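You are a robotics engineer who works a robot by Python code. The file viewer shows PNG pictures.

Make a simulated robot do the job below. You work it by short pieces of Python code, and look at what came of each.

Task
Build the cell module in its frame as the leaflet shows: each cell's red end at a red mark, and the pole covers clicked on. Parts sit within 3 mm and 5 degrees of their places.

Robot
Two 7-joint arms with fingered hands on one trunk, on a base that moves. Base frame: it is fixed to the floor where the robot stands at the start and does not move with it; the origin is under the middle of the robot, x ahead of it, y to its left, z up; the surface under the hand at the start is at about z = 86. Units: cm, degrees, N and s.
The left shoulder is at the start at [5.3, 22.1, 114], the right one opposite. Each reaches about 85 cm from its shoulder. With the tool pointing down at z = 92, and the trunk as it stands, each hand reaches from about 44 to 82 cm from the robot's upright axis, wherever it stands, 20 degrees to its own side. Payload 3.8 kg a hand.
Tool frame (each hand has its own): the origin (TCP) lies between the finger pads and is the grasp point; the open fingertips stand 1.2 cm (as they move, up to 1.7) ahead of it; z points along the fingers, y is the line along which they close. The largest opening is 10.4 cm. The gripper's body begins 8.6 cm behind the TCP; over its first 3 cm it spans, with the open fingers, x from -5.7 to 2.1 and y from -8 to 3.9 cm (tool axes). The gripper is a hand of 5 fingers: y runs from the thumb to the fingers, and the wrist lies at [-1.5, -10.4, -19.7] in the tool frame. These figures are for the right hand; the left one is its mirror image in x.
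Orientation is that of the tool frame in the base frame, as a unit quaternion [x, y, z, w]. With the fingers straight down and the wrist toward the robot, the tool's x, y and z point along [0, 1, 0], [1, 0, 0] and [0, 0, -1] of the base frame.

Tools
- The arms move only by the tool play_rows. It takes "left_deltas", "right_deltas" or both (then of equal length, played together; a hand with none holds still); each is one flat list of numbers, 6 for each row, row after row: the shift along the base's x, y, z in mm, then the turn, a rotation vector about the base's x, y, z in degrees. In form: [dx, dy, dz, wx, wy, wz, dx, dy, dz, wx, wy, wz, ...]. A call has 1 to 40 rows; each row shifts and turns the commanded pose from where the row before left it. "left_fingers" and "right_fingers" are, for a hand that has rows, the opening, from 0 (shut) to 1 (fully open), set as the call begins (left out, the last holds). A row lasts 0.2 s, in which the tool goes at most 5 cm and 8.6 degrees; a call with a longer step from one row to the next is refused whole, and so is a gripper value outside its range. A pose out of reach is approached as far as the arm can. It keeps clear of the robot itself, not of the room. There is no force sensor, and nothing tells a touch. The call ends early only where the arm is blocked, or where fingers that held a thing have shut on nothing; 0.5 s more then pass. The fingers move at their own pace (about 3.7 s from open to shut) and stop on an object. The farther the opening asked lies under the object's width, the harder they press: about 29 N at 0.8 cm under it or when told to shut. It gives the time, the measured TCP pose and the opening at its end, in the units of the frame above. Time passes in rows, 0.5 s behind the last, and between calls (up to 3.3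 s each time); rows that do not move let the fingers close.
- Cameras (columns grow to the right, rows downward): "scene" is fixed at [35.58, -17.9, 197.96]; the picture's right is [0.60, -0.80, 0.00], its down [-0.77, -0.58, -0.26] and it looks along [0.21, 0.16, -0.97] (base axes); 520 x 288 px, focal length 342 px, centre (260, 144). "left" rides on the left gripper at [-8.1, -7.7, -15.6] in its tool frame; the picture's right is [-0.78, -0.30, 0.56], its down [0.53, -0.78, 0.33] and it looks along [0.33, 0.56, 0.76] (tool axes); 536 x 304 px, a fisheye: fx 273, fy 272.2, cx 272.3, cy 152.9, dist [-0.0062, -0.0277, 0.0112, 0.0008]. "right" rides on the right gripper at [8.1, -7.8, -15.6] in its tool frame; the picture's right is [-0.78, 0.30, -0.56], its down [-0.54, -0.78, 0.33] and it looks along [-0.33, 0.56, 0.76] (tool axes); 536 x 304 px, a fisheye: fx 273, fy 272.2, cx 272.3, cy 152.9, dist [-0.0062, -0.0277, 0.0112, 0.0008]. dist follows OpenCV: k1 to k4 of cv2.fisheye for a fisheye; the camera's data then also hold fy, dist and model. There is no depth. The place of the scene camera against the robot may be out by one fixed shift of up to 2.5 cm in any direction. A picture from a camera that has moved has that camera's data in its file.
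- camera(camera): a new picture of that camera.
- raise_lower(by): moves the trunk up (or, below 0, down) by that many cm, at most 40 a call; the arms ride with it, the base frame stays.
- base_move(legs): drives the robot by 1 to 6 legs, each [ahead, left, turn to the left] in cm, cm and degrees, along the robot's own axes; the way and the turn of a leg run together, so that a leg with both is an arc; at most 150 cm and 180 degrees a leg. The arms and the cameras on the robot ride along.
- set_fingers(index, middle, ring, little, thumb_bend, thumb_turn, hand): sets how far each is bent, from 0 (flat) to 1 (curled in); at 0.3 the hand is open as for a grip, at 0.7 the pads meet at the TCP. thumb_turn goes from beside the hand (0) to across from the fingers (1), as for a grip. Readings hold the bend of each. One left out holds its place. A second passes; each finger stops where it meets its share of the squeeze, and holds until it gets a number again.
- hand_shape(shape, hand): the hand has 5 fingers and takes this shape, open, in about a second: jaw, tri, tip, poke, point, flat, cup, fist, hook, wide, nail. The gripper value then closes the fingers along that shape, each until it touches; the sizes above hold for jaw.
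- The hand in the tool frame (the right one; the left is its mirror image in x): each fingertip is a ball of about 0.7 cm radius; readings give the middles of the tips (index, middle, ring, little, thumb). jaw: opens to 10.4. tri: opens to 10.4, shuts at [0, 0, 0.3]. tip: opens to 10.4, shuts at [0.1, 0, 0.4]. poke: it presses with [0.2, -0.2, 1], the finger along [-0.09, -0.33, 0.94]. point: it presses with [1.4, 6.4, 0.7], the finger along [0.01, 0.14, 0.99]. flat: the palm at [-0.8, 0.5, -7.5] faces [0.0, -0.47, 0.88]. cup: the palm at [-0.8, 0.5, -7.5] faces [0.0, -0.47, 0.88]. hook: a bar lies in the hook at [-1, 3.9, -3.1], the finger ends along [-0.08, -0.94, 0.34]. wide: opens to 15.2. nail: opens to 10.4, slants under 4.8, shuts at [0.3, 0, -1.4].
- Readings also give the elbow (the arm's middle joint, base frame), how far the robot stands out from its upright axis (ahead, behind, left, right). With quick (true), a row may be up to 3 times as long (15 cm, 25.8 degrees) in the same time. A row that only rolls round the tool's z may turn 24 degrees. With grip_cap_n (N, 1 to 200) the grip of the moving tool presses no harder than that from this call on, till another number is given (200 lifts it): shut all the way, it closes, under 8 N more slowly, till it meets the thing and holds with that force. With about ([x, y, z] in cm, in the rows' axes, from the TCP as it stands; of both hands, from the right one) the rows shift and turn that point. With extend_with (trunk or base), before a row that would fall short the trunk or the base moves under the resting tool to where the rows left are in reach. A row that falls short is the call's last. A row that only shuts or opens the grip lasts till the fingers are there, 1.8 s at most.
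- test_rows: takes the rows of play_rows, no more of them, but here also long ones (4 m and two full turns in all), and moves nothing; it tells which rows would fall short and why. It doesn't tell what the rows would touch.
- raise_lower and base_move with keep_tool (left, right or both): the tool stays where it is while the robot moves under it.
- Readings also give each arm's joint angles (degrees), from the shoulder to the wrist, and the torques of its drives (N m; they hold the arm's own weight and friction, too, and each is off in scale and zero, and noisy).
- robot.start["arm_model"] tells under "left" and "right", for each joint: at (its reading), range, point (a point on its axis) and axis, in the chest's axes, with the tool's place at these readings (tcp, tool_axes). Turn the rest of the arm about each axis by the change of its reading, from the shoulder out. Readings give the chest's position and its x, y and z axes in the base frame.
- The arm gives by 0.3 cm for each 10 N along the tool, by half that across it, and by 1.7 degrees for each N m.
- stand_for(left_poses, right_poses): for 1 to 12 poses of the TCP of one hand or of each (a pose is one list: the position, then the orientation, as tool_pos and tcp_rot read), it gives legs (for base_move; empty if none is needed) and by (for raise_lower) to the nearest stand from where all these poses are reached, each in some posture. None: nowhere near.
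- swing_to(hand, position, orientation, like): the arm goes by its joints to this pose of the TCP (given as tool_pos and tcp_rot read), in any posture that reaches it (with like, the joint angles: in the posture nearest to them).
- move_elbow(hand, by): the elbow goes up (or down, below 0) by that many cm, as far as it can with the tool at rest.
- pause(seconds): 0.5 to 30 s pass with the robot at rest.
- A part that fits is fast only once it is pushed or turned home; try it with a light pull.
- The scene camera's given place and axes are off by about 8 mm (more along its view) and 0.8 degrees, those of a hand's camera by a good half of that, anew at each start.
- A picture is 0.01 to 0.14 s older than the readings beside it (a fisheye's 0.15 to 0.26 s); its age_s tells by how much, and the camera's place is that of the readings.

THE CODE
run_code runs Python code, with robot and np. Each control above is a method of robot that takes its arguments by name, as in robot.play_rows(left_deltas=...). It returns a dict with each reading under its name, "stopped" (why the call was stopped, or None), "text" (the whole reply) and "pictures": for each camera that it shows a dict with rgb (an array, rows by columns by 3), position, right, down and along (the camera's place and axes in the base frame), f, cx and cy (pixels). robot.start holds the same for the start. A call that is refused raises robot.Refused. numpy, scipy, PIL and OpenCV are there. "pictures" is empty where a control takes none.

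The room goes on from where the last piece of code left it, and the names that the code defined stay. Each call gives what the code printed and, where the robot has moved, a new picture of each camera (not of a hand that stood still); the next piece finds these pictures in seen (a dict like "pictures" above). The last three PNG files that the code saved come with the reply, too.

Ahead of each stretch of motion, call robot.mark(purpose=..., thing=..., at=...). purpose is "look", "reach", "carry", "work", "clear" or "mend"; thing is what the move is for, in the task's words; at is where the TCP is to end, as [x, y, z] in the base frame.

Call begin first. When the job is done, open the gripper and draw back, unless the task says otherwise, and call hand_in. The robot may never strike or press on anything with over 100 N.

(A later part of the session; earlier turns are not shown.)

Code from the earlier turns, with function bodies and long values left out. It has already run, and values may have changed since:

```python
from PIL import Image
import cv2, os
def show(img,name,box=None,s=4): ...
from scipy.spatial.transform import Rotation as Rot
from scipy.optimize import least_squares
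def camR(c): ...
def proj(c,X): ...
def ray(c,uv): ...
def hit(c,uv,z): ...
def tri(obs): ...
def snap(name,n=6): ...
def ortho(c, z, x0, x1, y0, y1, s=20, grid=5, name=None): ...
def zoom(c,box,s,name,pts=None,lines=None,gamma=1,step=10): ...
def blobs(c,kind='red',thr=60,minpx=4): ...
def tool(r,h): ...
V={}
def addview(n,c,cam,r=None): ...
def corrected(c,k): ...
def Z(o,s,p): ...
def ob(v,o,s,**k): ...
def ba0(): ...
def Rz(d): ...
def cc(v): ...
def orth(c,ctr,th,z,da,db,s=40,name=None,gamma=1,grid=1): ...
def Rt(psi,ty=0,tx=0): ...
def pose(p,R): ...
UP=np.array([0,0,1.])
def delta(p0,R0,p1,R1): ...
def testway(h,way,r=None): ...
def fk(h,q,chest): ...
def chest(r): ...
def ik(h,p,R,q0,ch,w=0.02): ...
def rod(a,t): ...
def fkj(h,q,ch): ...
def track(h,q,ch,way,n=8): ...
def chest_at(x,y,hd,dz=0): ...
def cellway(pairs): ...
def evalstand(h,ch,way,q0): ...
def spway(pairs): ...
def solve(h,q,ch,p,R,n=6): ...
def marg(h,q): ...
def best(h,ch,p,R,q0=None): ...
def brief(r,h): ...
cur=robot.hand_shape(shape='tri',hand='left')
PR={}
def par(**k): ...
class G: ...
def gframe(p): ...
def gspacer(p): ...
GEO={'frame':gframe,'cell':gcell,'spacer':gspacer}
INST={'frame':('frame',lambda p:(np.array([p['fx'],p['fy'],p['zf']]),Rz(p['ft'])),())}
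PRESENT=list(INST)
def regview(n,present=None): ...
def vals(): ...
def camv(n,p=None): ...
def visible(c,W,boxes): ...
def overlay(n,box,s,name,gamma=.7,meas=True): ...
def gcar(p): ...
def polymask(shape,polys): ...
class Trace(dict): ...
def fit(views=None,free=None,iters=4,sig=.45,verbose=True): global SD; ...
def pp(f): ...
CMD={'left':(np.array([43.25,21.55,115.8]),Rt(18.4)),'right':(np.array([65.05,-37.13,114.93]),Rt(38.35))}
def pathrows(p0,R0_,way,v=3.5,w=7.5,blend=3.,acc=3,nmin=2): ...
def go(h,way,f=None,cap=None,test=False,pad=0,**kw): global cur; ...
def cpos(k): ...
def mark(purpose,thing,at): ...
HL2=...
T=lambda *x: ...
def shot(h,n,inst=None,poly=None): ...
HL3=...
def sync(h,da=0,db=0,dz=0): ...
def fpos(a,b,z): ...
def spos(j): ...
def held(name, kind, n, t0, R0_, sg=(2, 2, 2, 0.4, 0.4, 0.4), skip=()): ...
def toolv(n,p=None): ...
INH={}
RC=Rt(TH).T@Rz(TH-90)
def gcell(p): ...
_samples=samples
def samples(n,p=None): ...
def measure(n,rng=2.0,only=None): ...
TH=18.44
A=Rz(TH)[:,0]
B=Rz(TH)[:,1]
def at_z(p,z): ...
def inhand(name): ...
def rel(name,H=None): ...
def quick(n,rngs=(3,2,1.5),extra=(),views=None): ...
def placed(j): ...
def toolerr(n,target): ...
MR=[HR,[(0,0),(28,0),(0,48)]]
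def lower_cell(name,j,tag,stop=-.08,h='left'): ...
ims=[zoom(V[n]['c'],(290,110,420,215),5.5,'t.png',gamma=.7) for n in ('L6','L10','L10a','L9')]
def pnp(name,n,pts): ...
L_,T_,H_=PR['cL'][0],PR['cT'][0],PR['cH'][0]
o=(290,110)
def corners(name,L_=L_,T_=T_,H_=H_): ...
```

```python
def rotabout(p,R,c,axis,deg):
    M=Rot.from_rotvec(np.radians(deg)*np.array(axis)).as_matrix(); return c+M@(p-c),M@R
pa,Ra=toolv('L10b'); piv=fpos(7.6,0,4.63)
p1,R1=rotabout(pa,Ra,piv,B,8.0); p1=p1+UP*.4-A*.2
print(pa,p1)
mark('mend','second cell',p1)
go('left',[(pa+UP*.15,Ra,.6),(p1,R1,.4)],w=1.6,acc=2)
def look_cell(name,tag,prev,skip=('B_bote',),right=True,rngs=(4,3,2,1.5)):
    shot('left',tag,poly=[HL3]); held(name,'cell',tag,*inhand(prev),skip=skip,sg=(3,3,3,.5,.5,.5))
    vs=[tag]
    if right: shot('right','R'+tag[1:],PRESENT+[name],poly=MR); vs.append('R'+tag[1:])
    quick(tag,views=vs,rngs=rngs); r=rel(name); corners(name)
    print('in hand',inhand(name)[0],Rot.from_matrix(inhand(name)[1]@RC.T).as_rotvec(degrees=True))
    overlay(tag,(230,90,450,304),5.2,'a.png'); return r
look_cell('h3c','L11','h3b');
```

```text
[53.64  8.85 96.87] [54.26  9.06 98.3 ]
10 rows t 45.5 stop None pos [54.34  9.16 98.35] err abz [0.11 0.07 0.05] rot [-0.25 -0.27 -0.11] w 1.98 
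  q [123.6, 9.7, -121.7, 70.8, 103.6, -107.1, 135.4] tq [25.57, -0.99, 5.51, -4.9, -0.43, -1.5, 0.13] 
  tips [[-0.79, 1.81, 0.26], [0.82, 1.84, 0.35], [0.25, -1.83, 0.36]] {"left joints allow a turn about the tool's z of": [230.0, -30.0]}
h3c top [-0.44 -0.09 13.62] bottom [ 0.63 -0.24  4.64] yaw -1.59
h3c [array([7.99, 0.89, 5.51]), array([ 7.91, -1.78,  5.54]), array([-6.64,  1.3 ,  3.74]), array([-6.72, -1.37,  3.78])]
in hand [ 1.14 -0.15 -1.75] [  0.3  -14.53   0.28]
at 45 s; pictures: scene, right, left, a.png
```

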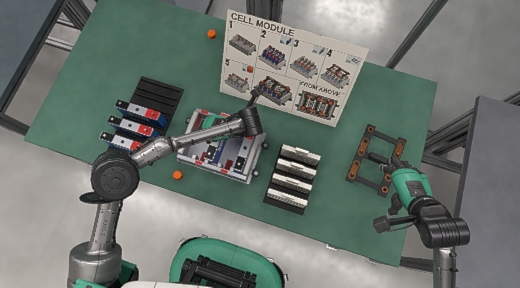

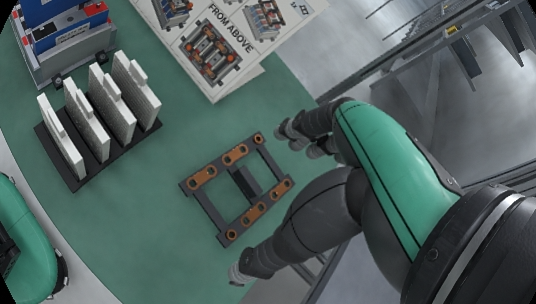

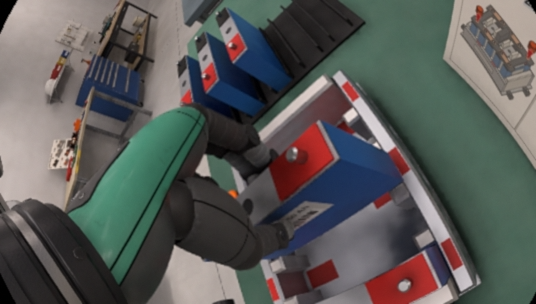

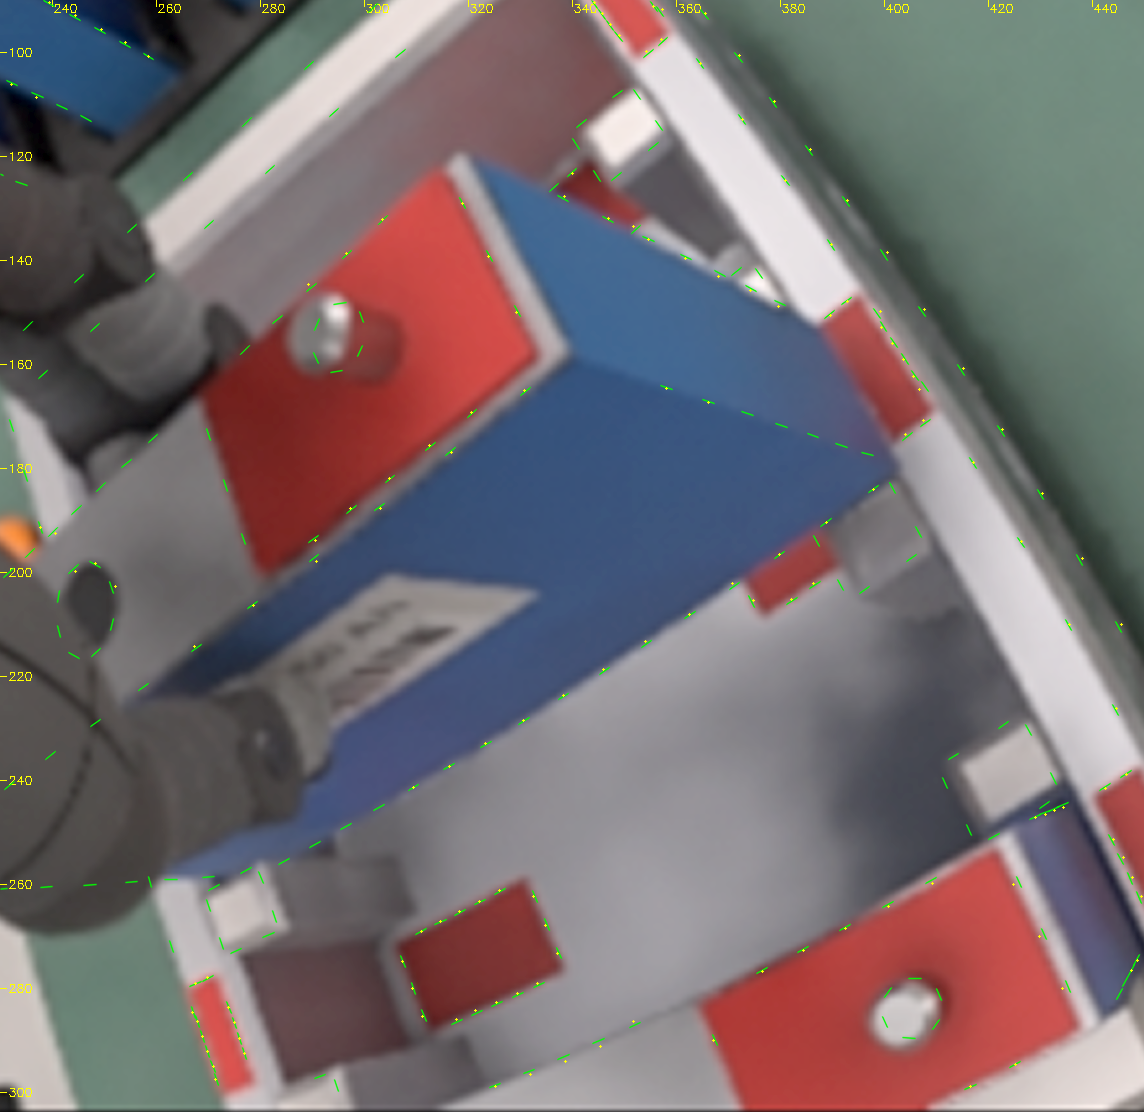

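```python
def strip(n,z,a0,a1,b0,b1,s=90):
    c=camv(n); a=a1-np.arange(int((a1-a0)*s))/s; b=b1-np.arange(int((b1-b0)*s))/s
    ft,fR=INST['frame'][1](vals())
    Q=np.stack(np.broadcast_arrays(a[:,None],b[None,:],z),-1)@fR.T+ft
    uv=proj(c,Q).astype(np.float32); im=cv2.remap(c['rgb'],uv[...,0].copy(),uv[...,1].copy(),cv2.INTER_CUBIC)
    im=(255*(im/255.)**.8).astype(np.uint8)
    for x in np.arange(np.ceil(a0*2)/2,a1,.5):
        cv2.putText(im,'%g'%x,(0,int((a1-x)*s)+4),0,.4,(255,255,0),1)
        for y in np.arange(np.ceil(b0*2)/2,b1,.5): cv2.circle(im,(int((b1-y)*s),int((a1-x)*s)),1,(0,255,0),-1)
    for y in np.arange(np.ceil(b0),b1,1): cv2.putText(im,'%g'%y,(int((b1-y)*s),10),0,.4,(255,255,0),1)
    return im
hw=PR['hw'][0]
Image.fromarray(np.vstack([strip('L2',hw,5.5,9,-8,8),strip('L10',hw,5.5,9,-8,8),strip('L2',0,5,9,-8,8)])).save('a.png')
Image.fromarray(np.vstack([strip('L2',hw,-9,-5.5,-8,8),strip('L11',hw,-9,-5.5,-8,8),strip('L11',0,-9,-5,-8,8)])).save('b.png')
```

```text
at 45 s; pictures: a.png, b.png
```

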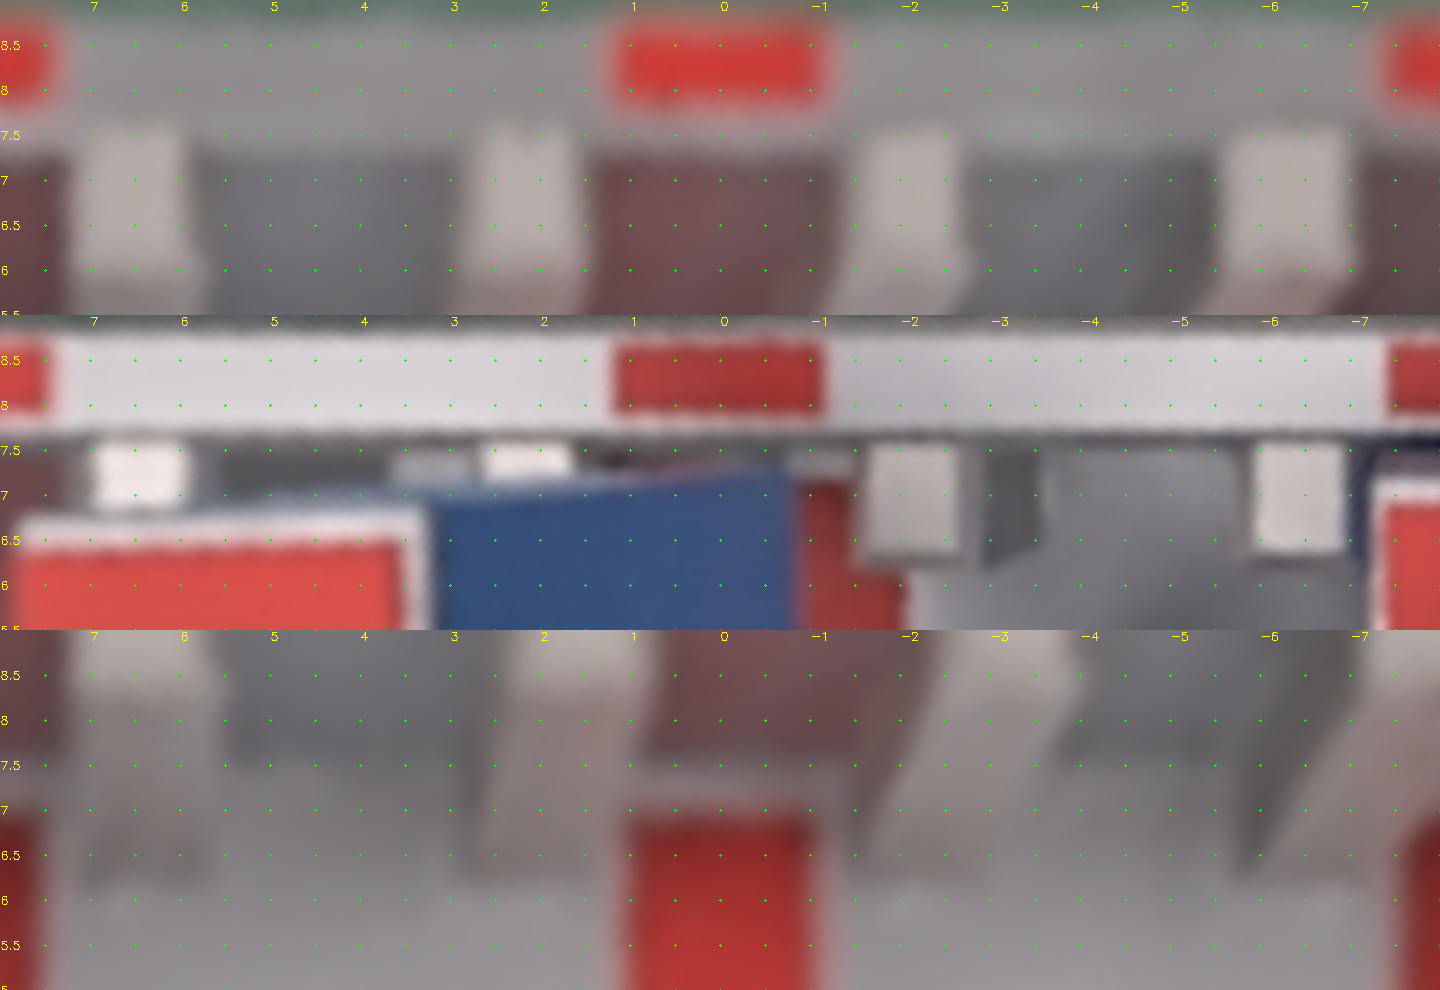

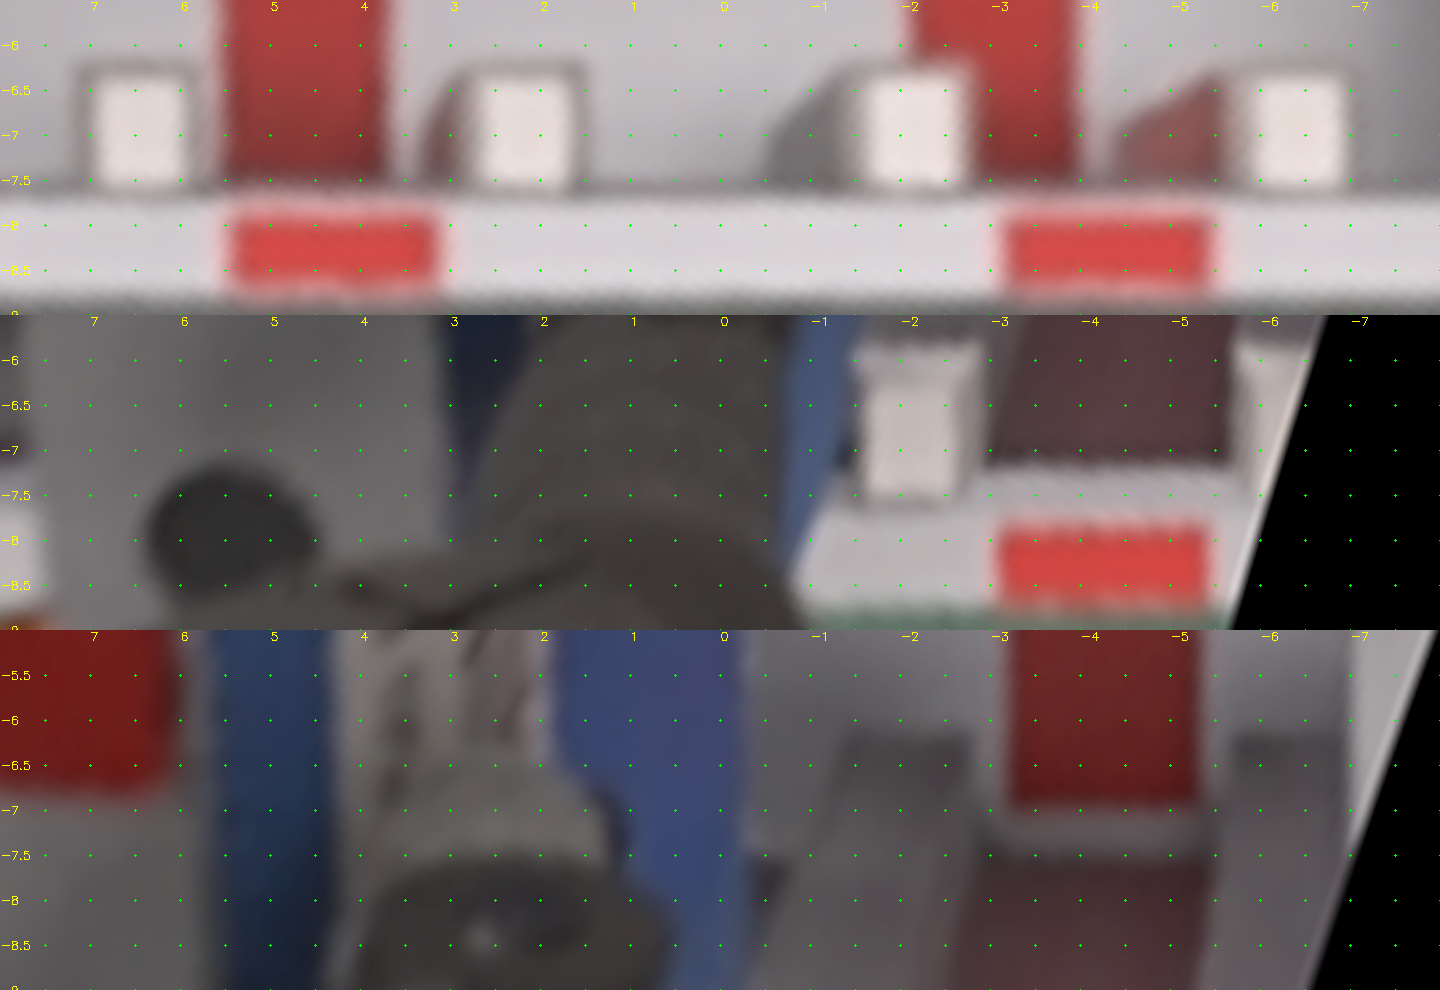

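```python
def infr(x): ft,fR=INST['frame'][1](vals()); return fR.T@(x-ft)
pa,Ra=toolv('L11'); Gw=pa+Ra@[.1,0,.33]; t,R=INST['h3c'][1](vals()); Gc=R.T@(Gw-t); print('G frame',infr(Gw),'G cell',Gc)
def Gfor(phi,a_near,z_near):
    M=Rot.from_euler('y',-phi,degrees=True).as_matrix()
    return np.array([a_near,0,z_near])+M@(Gc-np.array([-L_,0,-H_]))
Gn=Gfor(3.5,-7.3,4.15); Gn[1]=infr(Gw)[1]+.2; print(Gn)
p,R=CMD['left']; c=p+R@[.1,0,.33]
p,R=rotabout(p,R,c,B,7); p,R=rotabout(p,R,c,UP,1.6); d=Gn-infr(Gw); p=p+A*d[0]+B*d[1]+UP*d[2]
go('left',[(p,R,.2)],w=1.4,acc=2)
PR['h3c_1'][0]-=3
look_cell('h3d','L12','h3c',rngs=(6,4,3,2,1.5));PR['h3c_1'][0]+=3
```

```text
G frame [ 0.31  0.02 11.42] G cell [ 0.48  0.16 -2.27]
[ 0.12  0.22 11.39]
7 rows t 47.1 stop None pos [54.19  9.22 98.3 ] err abz [ 0.13 -0.03  0.05] rot [-0.16 -0.1  -0.19] w 1.98 
  q [120.4, 6.8, -121.5, 61.5, 105.8, -112.4, 128.5] tq [26.02, -0.78, 5.62, -4.37, -0.05, -1.73, 0.02] 
  tips [[-0.79, 1.81, 0.26], [0.78, 1.79, 0.37], [0.25, -1.83, 0.36]] {"left joints allow a turn about the tool's z of": [220.0, -20.0]}
h3d top [-0.28 -0.   13.75] bottom [-0.03 -0.01  4.71] yaw 0.24
h3d [array([7.33, 1.35, 4.9 ]), array([ 7.34, -1.31,  4.91]), array([-7.41,  1.29,  4.51]), array([-7.4 , -1.38,  4.51])]
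in hand [ 1.18 -0.16 -1.82] [ -0.16 -15.94   0.06]
at 47 s; pictures: scene, left, a.png
```

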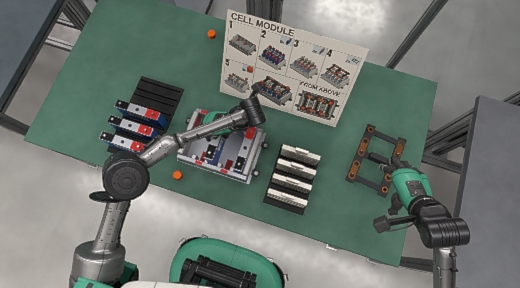

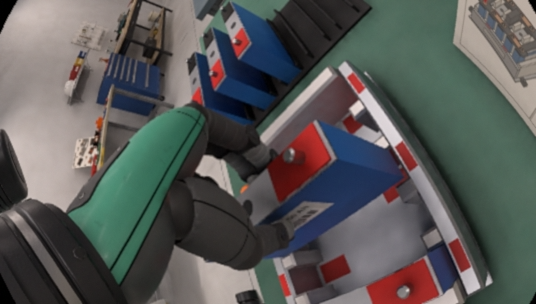

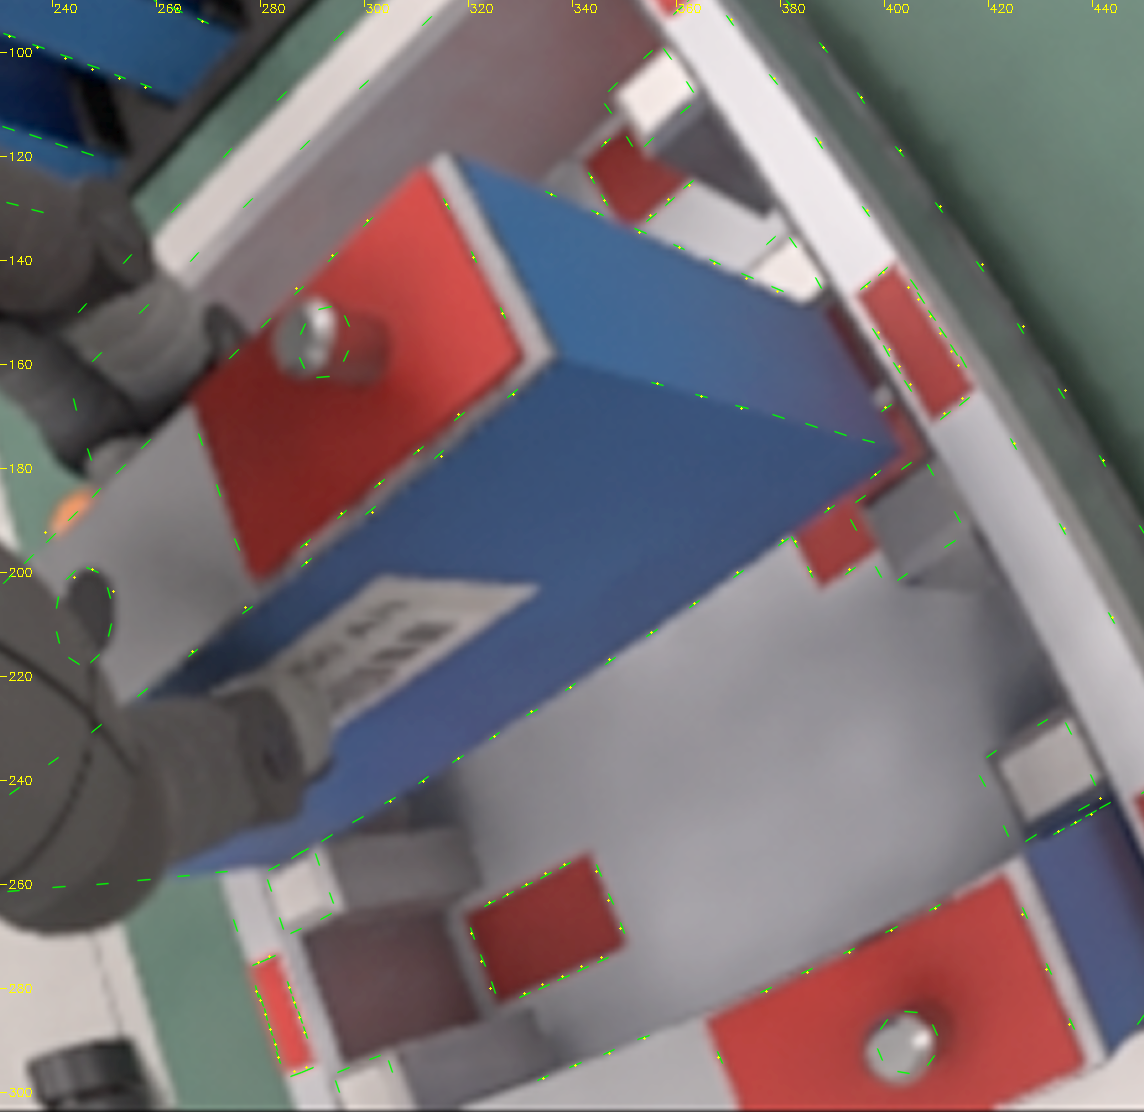

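```python
p,R=CMD['left']
go('left',[(p-UP*1.0,R,.25)],acc=2)
look_cell('h3e','L13','h3d');
```

```text
5 rows t 48.3 stop None pos [54.11  9.18 97.25] err abz [ 0.04 -0.04  0.  ] rot [-0.16 -0.1  -0.19] w 1.94 
  q [119.4, 6.8, -121.5, 61.7, 105.4, -111.7, 129.1] tq [26.06, -0.13, 5.15, -4.07, -0.13, -1.56, 0.03] 
  tips [[-0.96, 1.73, 0.27], [0.56, 1.68, 0.29], [0.23, -1.82, 0.32]] {"left joints allow a turn about the tool's z of": [220.0, -20.0]}
h3e top [-0.16  0.06 12.75] bottom [-0.   -0.05  3.7 ] yaw 0.06
h3e [array([7.37, 1.3 , 3.82]), array([ 7.37, -1.37,  3.85]), array([-7.37,  1.28,  3.56]), array([-7.37, -1.39,  3.59])]
in hand [ 1.   -0.12 -1.67] [  0.3  -15.71   0.16]
at 48 s; pictures: scene, left, a.png
```

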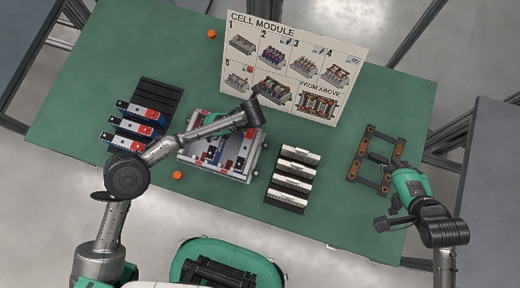

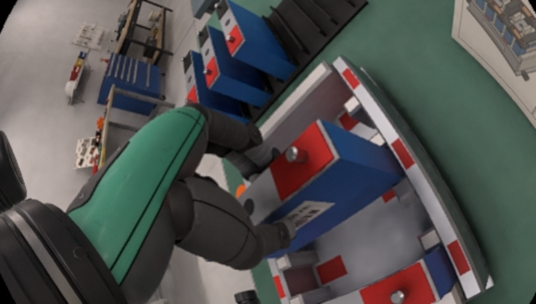

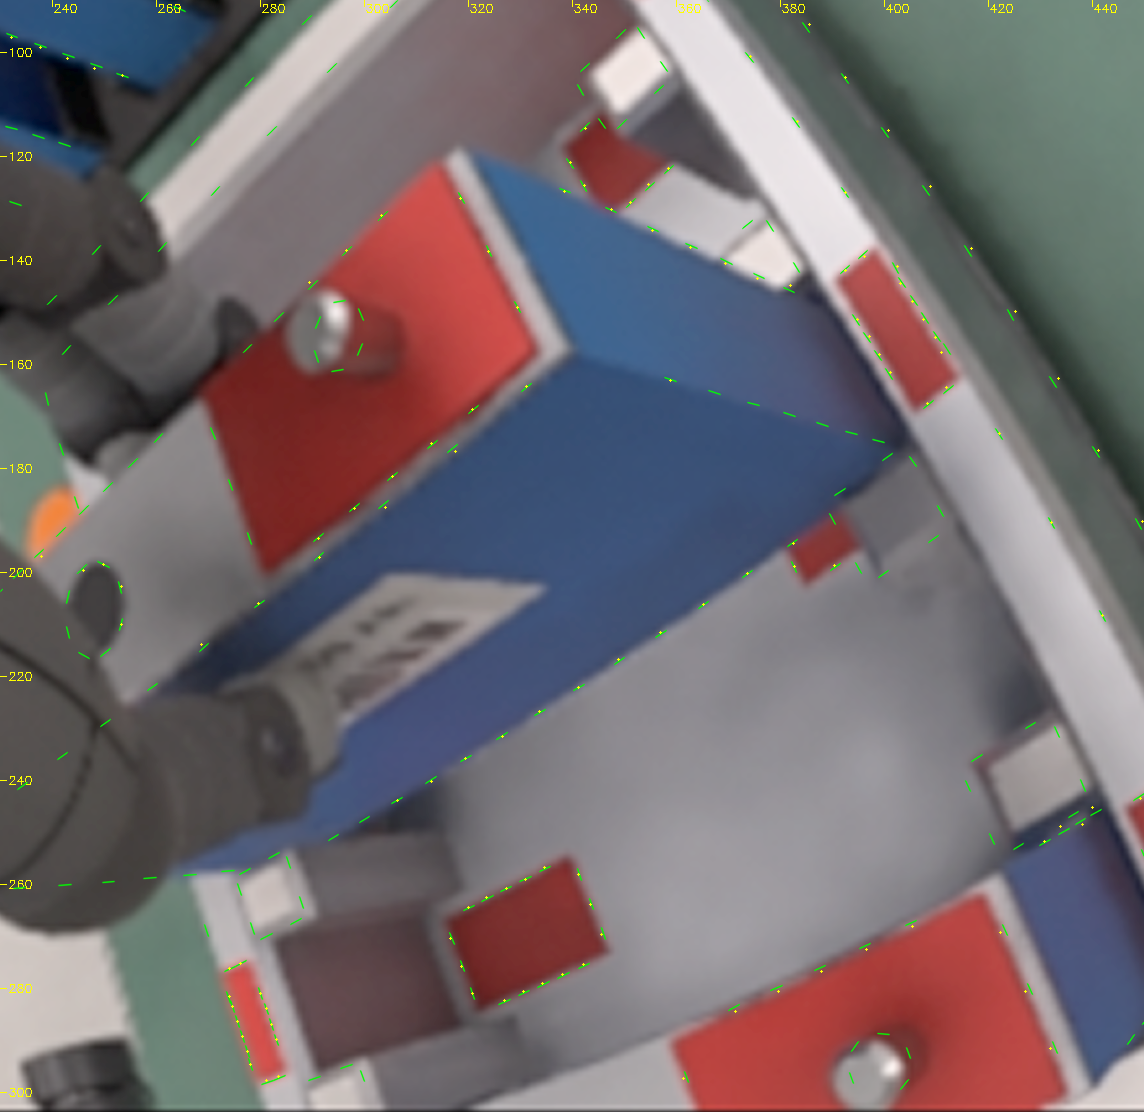

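```python
p,R=CMD['left']
mark('carry','second cell',p-UP*3.8)
go('left',[(p-UP*3.0+A*.12,R,.7),(p-UP*3.78+A*.13,R,.35)],acc=2)
look_cell('h3f','L14','h3e',skip=('B_bot','B_bote'));
```

```text
8 rows t 50.1 stop None pos [54.33  9.18 93.85] err abz [ 0.12 -0.11  0.38] rot [-0.27 -0.12 -0.18] w 1.99 
  q [116.5, 6.1, -123.9, 61.6, 105.3, -108.0, 130.2] tq [24.57, -1.18, 4.88, -3.63, -0.19, -1.39, 0.13] 
  tips [[-0.96, 1.73, 0.27], [0.68, 1.71, 0.41], [0.11, -1.84, 0.35]] {"left joints allow a turn about the tool's z of": [220.0, -20.0]}
h3f top [-0.06  0.09  9.06] bottom [-0.02  0.15  0.01] yaw 0.18
h3f [array([7.35, 1.51, 0.05]), array([ 7.35, -1.16,  0.03]), array([-7.4 ,  1.46, -0.  ]), array([-7.39, -1.21, -0.02])]
in hand [ 0.9   0.04 -1.48] [ -0.9  -15.04  -0.09]
at 50 s; pictures: scene, left, a.png
```

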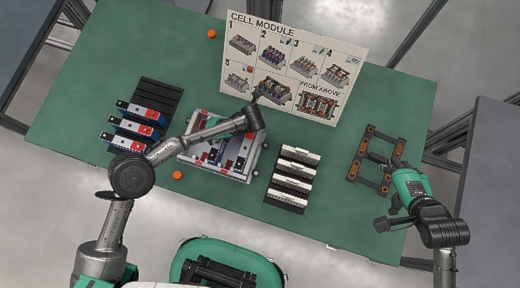

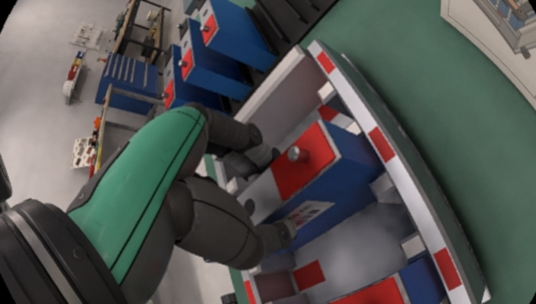

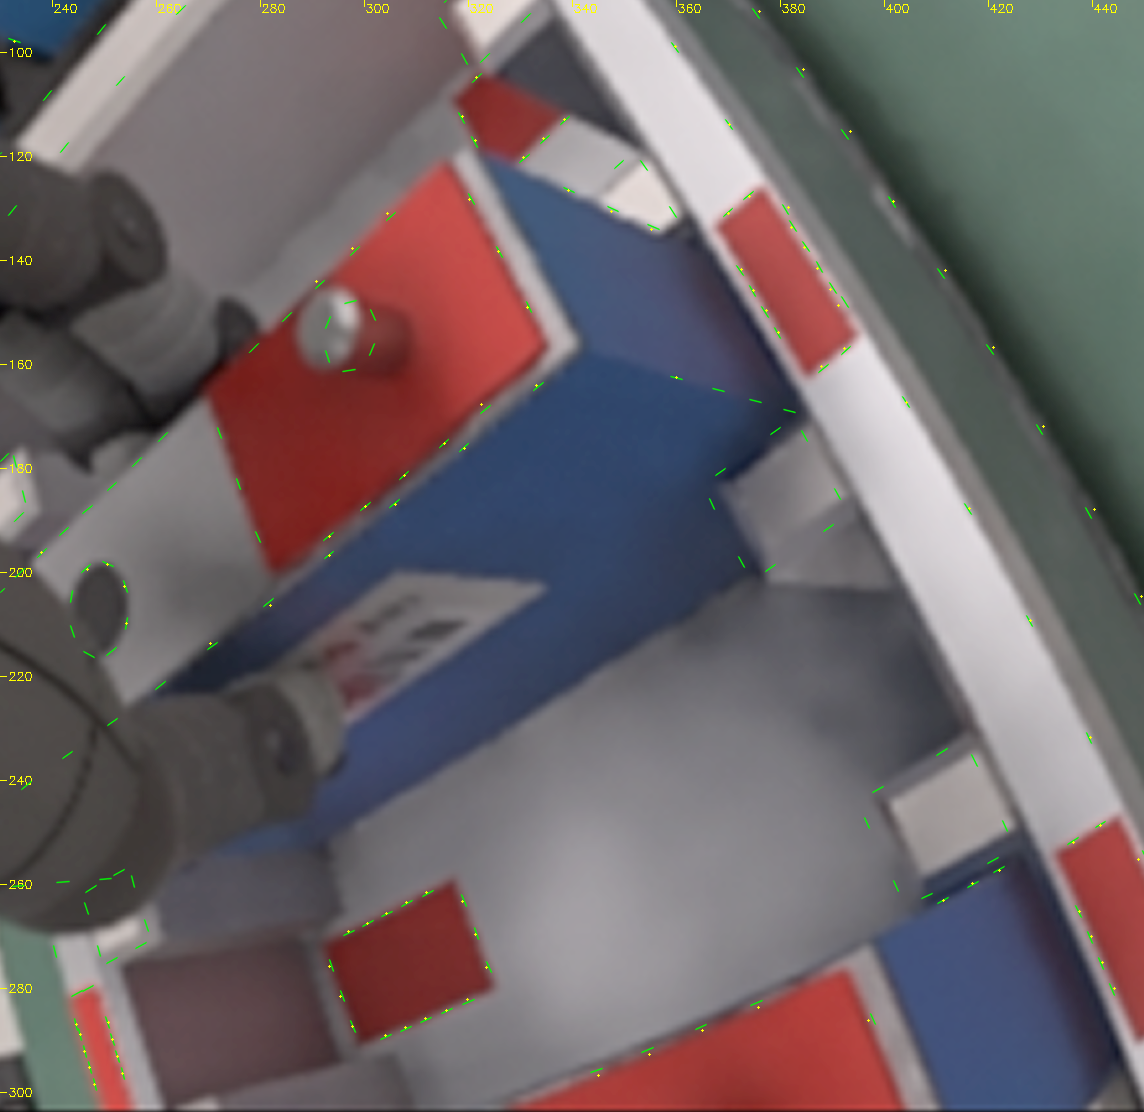

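```python
p,R=CMD['left']
mark('clear','second cell',p+UP*6)
go('left',[],f=.345)
placed(2)
mark('reach','third cell',cpos(2)-UP*.7)
go('left',[(at_z(p,98),R,1.5),(at_z(p,100.5)+B*3,Rt(TH+80),2.5),(at_z(cpos(2),100.5),Rt(TH),3.5),(cpos(2)-UP*.7,Rt(TH),1.2)])
shot('left','L15',poly=[HL2]);quick('L15');toolerr('L15',cpos(2))
shot('right','R15',poly=MR);shot('scene','S15',poly=[[(0,60),(165,60),(165,125),(130,175),(0,175)]])
for n in ('R15','S15'): quick(n)
fit();pp(lambda k:k[:4]=='left' or k[0] in 'fzp' or k in('cH','cL','cT'));toolerr('L15',cpos(2));
```

```text
1 rows t 52.2 stop None pos [54.28  9.18 93.51] err abz [ 0.08 -0.1   0.04] rot [-0.27 -0.12 -0.18] w 3.66 
  q [116.1, 5.9, -123.8, 61.0, 105.2, -107.9, 130.0] tq [22.59, -1.46, 4.28, -3.5, -0.18, -0.94, 0.07] 
  tips [[-0.9, 2.41, 0.46], [0.95, 2.42, 0.39], [0.05, -2.62, 0.31]] {"left joints allow a turn about the tool's z of": [220.0, -20.0]}
23 rows t 57.2 stop None pos [46.16 35.83 95.05] err abz [ 0.24 -0.02  0.09] rot [-0.28  0.2   0.11] w 3.66 
  q [126.9, 79.3, -120.4, 101.4, 79.2, -52.5, 26.4] tq [13.89, -6.79, 6.5, -0.59, -0.01, 0.49, 0.13] 
  tips [[-0.9, 2.41, 0.46], [0.95, 2.42, 0.39], [0.05, -2.62, 0.31]] {"left joints allow a turn about the tool's z of": [120.0, -160.0]}
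tool-target abz [ 0.24 -0.08 -0.61]
n 12048 mad 0.111
fx=53.82±0.04  fy=8.93±0.04  ft=18.48±0.05  zf=86.56±0.11  pitch=4.31±0.01  cL=7.39±0.01  cT=1.34±0.00  cH=9.01±0.03  pa=5.62±0.01  ph=0.80±0.30  pr=0.35±0.10  zc=95.62±0.11  zs=95.36±0.11  left0=0.26±0.05  left1=0.55±0.04  left2=0.21±0.05  left3=0.03±0.07  left4=-0.10±0.05  left5=0.25±0.08  left_bias=-0.71±0.04  p4a=-0.06±0.01  p4b=-0.05±0.01  p4t=-0.05±0.09  p4z=0.07±0.04  p2a=-0.05±0.04  p2b=0.02±0.04  p2t=-0.30±0.34  p2z=0.13±0.08
tool-target abz [ 0.24 -0.14 -0.63]
at 57 s; pictures: scene, left
```

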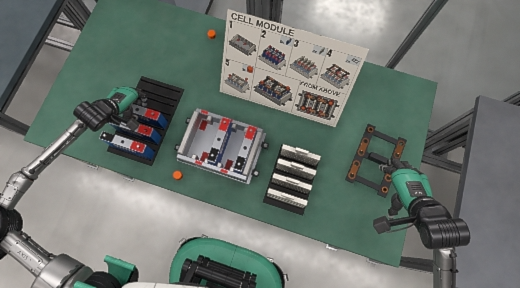

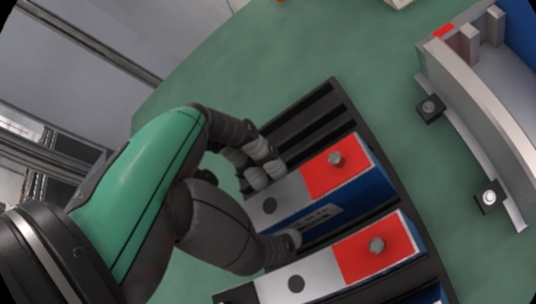

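```python
sync('left',.12,-.05,.05)
p=CMD['left'][0]-A*.2+B*.1
go('left',[(p,Rt(TH))],f=0,cap=30,acc=1,nmin=1,pad=4)
PRESENT.remove('c2')
mark('carry','third cell',spos(0)-UP*.6)
Rp=Rt(TH+90); tgt=spos(0)+B*.05
go('left',[(p+UP*2,Rt(TH),1.2),(at_z(p,106.3),Rt(TH),2.5),(at_z(tgt,106.3),Rp,3),(at_z(tgt,102.6),Rp,1.2)],w=6.5)
look_cell('h2','L16','h4b');overlay('R16',(0,0,180,130),7,'b.png');
```

```text
5 rows t 58.7 stop None pos [45.85 35.82 95.02] err abz [0.03 0.02 0.01] rot [-0.28  0.2   0.11] w 2.11 
  q [126.9, 79.9, -120.3, 101.8, 79.0, -52.7, 26.3] tq [14.03, -6.61, 7.2, 0.54, -0.16, 0.66, 0.09] 
  tips [[-0.95, 1.92, 0.33], [0.86, 1.94, 0.41], [-0.02, -1.65, 0.32]] {"left joints allow a turn about the tool's z of": [120.0, -170.0]}
25 rows t 64.7 stop None pos [ 50.99  17.17 102.87] err abz [-0.07  0.05  0.27] rot [-0.04  0.23 -0.02] w 2.07 
  q [131.7, 26.5, -121.7, 86.4, 96.3, -106.4, 137.3] tq [24.92, -1.82, 6.59, -4.11, -0.7, -1.41, 0.17] 
  tips [[-0.95, 1.92, 0.33], [0.79, 1.85, 0.44], [-0.02, -1.65, 0.32]] {"left joints allow a turn about the tool's z of": [260.0, -60.0]}
h2 top [ 0.06  8.86 16.64] bottom [0.11 8.83 7.62] yaw -0.58
h2 [array([ 7.49, 10.09,  7.62]), array([7.46, 7.42, 7.63]), array([-7.25, 10.24,  7.55]), array([-7.28,  7.57,  7.56])]
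in hand [-0.11  0.02 -0.35] [ 0.31 -0.48  0.46]
at 65 s; pictures: scene, left, a.png, b.png
```

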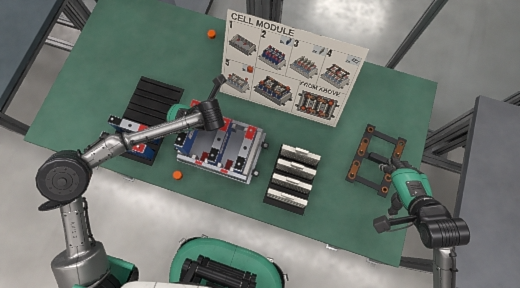

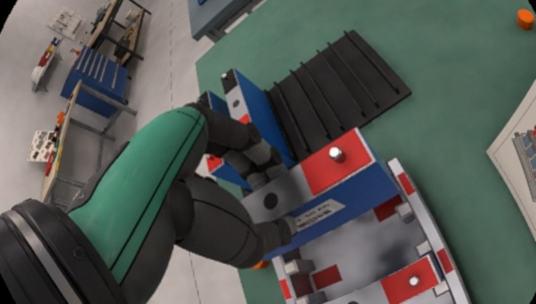

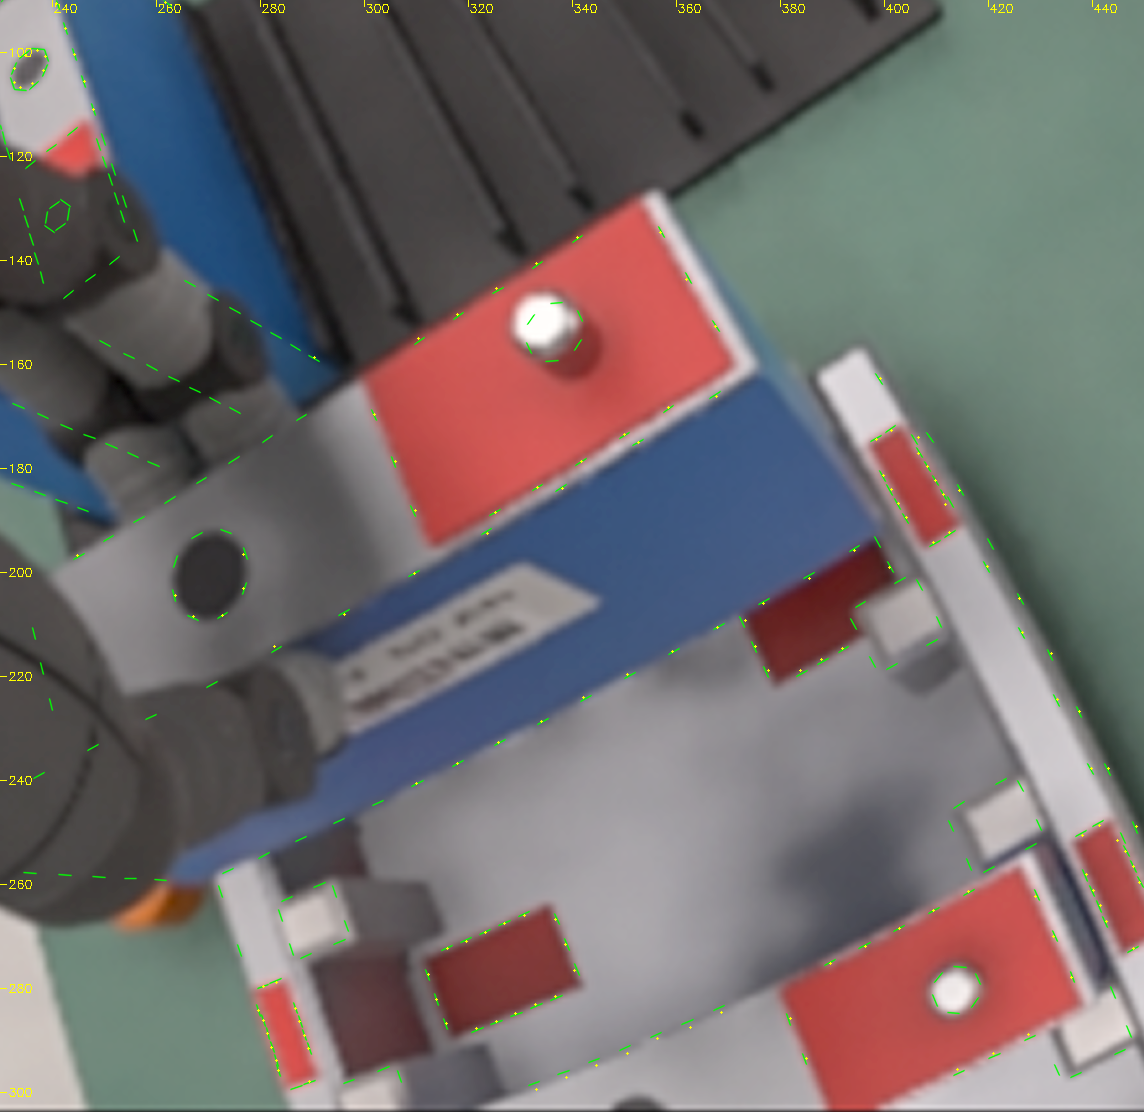

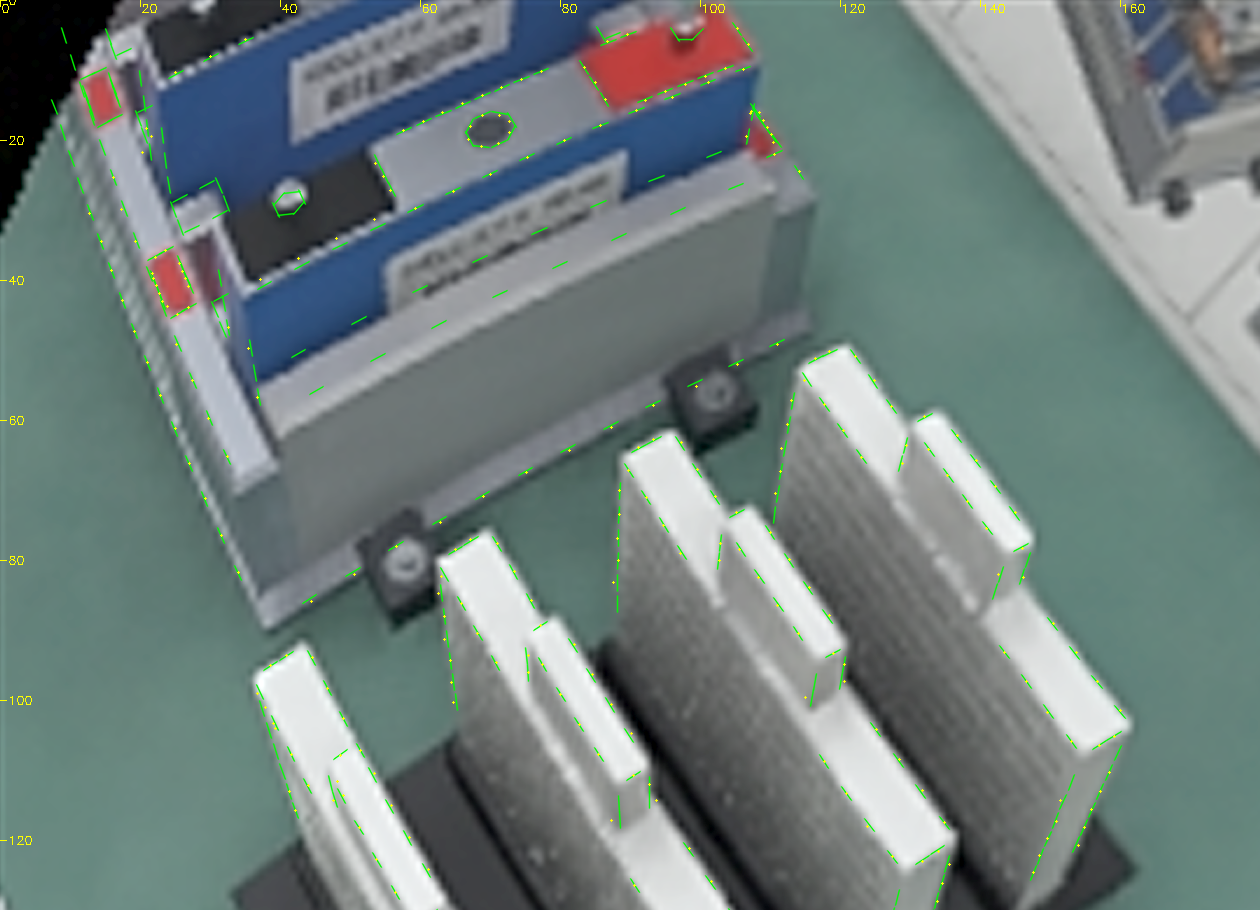

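```python
def hitplane(c,uv,p0,nrm):
    d=ray(c,uv); return c['position']+d*((p0-c['position'])@nrm)/(d@nrm)
for nm,v,pts in (('h2','L16',[(522,562),(603,602)]),('h3d','L12',[(380,574),(541,588)])):
    t,R=INST[nm][1](vals())
    print([R.T@(hitplane(camv(v),Z((230,90),5.2,q),t-R[:,1]*1.34,R[:,1])-t) for q in pts])
t,R=INST['h3d'][1](vals());print(R.T@(hitplane(camv('L12'),Z((230,90),5.2,(302,338)),t,R[:,1])-t))
t,R=INST['h2'][1](vals());print(R.T@(hitplane(camv('L16'),Z((230,90),5.2,(541,320)),t,R[:,1])-t))
```

```text
[array([ 3.48, -1.34, -1.52]), array([ 3.47, -1.34, -4.59])]
[array([ 3.52, -1.34, -1.34]), array([ 3.42, -1.34, -4.57])]
[5.6  0.   1.12]
[5.62 0.   1.19]
at 65 s; pictures: none, as the robot has not moved
```

```python
par(lx=(3.47,.1),lz0=(1.45,.15),lz1=(4.58,.15),ph=(1.15,.15),pr=(.42,.05))
PR['ribh'][0]=.7;PR['riba'][0]=6.13
def gcell(p):
    g=G(); L,T,H=p['cL'],p['cT'],p['cH']
    for s in (1,-1):
        g.line((-2.6,s*T,0),(2.6,s*T,0),'top+' if s>0 else 'top-',8)
        g.line((-L,s*T,-p['band']),(L,s*T,-p['band']),'band',14,.04)
        g.line((-L,s*T,-H),(L,s*T,-H),'B_bot',16,.04); g.line((s*L,-T,-H),(s*L,T,-H),'B_bote',3,.25)
        for e in (1,-1): g.line((e*L,s*T,-1),(e*L,s*T,-H+.6),'vert+' if e>0 else 'vert-',7)
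    g.rect(p['r0'],p['r1'],-p['rT'],p['rT'],p['rz'],'R_plate',5,3,.22)
    g.line((-p['r0'],-1,p['rz']),(-p['r0'],1,p['rz']),'blk',3,.22)
    g.circ(0,0,p['rz']/2,p['vr'],'vent')
    g.bx(-L,L,-T,T,-H,0)
    for s in (1,-1):
        g.bx(s*p['pa']-.4,s*p['pa']+.4,-.4,.4,0,p['ph']); g.circ(s*p['pa'],0,p['ph'],p['pr'],'x_post',6)
    for s in (1,-1):
        for e in (1,-1): g.line((e*p['lx'],s*T,-p['lz0']),(e*p['lx'],s*T,-p['lz1']),'label',5,.2)
        for z in (p['lz0'],p['lz1']): g.line((-p['lx'],s*T,-z),(p['lx'],s*T,-z),'label',8,.08)
    return g.done()
GEO['cell']=gcell
def samples(n,p=None):
    p=p or vals(); out=_samples(n,p); c=camv(n,p)
    for i in out:
        if INST[i][0]=='cell':
            t,R=INST[i][1](p); o=(c['position']-t)@R; drop=[]; sc=c['f']/(o[2]+9)*9/o[2]
            if o[1]>p['cT']: drop+=['top+']
            if o[1]<-p['cT']: drop+=['top-']
            if (abs(o[1])-p['cT'])*sc<4: drop+=['band','B_bot']
            if (abs(o[1])-p['cT'])*sc<25: drop+=['label']
            if (abs(o[0])-p['cL'])*sc<(1 if i in INH else 5): drop+=['B_bote']
            if -1<(o[0]-p['cL'])*sc<7: drop+=['vert+']
            if -1<(-o[0]-p['cL'])*sc<7: drop+=['vert-']
            k=~np.isin(out[i][3],drop); out[i]=tuple(x[k] for x in out[i])
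    return out
INST['h2']=('cell',INST['h2'][1],())
for n in V: measure(n,1.8)
fit()
pp(lambda k:k[:4]=='left' or k[0] in 'fzpl' or k in('cH','cL','cT'))
quick('L16');rel('h2');corners('h2');print(inhand('h2')[0])
for n in ('h4c','h3','h3a','h3b','h3d','h3e'):corners(n)
overlay('L16',(230,90,450,304),5.2,'a.png');
```

```text
n 13244 mad 0.112
fx=53.82±0.03  fy=8.93±0.04  ft=18.47±0.05  zf=86.57±0.10  pitch=4.31±0.01  cL=7.39±0.01  cT=1.35±0.00  cH=9.02±0.03  pa=5.61±0.01  ph=1.15±0.15  pr=0.42±0.05  zc=95.62±0.10  zs=95.36±0.10  left0=0.24±0.05  left1=0.55±0.04  left2=0.21±0.05  left3=0.03±0.07  left4=-0.10±0.05  left5=0.26±0.08  left_bias=-0.71±0.04  p4a=-0.06±0.01  p4b=-0.04±0.01  p4t=-0.16±0.09  p4z=0.05±0.03  p2a=-0.06±0.02  p2b=-0.02±0.02  p2t=0.21±0.21  p2z=0.13±0.05  lx=3.47±0.01  lz0=1.44±0.01  lz1=4.50±0.02
h2 top [ 0.06  8.85 16.64] bottom [0.03 8.82 7.61] yaw -0.33
h2 [array([ 7.41, 10.11,  7.57]), array([7.4 , 7.44, 7.58]), array([-7.33, 10.2 ,  7.61]), array([-7.35,  7.53,  7.61])]
[-0.12  0.02 -0.36]
h4c [array([ 7.44, -7.41,  7.81]), array([  7.45, -10.07,   7.83]), array([-7.3 , -7.42,  7.93]), array([ -7.29, -10.09,   7.94])]
h3 [array([7.23, 1.46, 6.26]), array([ 7.31, -1.2 ,  6.29]), array([-7.51,  1.  ,  6.37]), array([-7.42, -1.67,  6.39])]
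h3a [array([7.56, 1.25, 4.55]), array([ 7.53, -1.42,  4.54]), array([-7.15,  1.43,  3.63]), array([-7.19, -1.24,  3.62])]
h3b [array([7.57, 1.27, 4.63]), array([ 7.57, -1.39,  4.62]), array([-6.92,  1.29,  1.89]), array([-6.92, -1.37,  1.87])]
h3d [array([7.31, 1.33, 4.91]), array([ 7.32, -1.34,  4.91]), array([-7.42,  1.28,  4.48]), array([-7.42, -1.39,  4.48])]
h3e [array([7.35, 1.28, 3.81]), array([ 7.35, -1.38,  3.84]), array([-7.39,  1.28,  3.54]), array([-7.39, -1.39,  3.58])]
at 65 s; pictures: a.png
```

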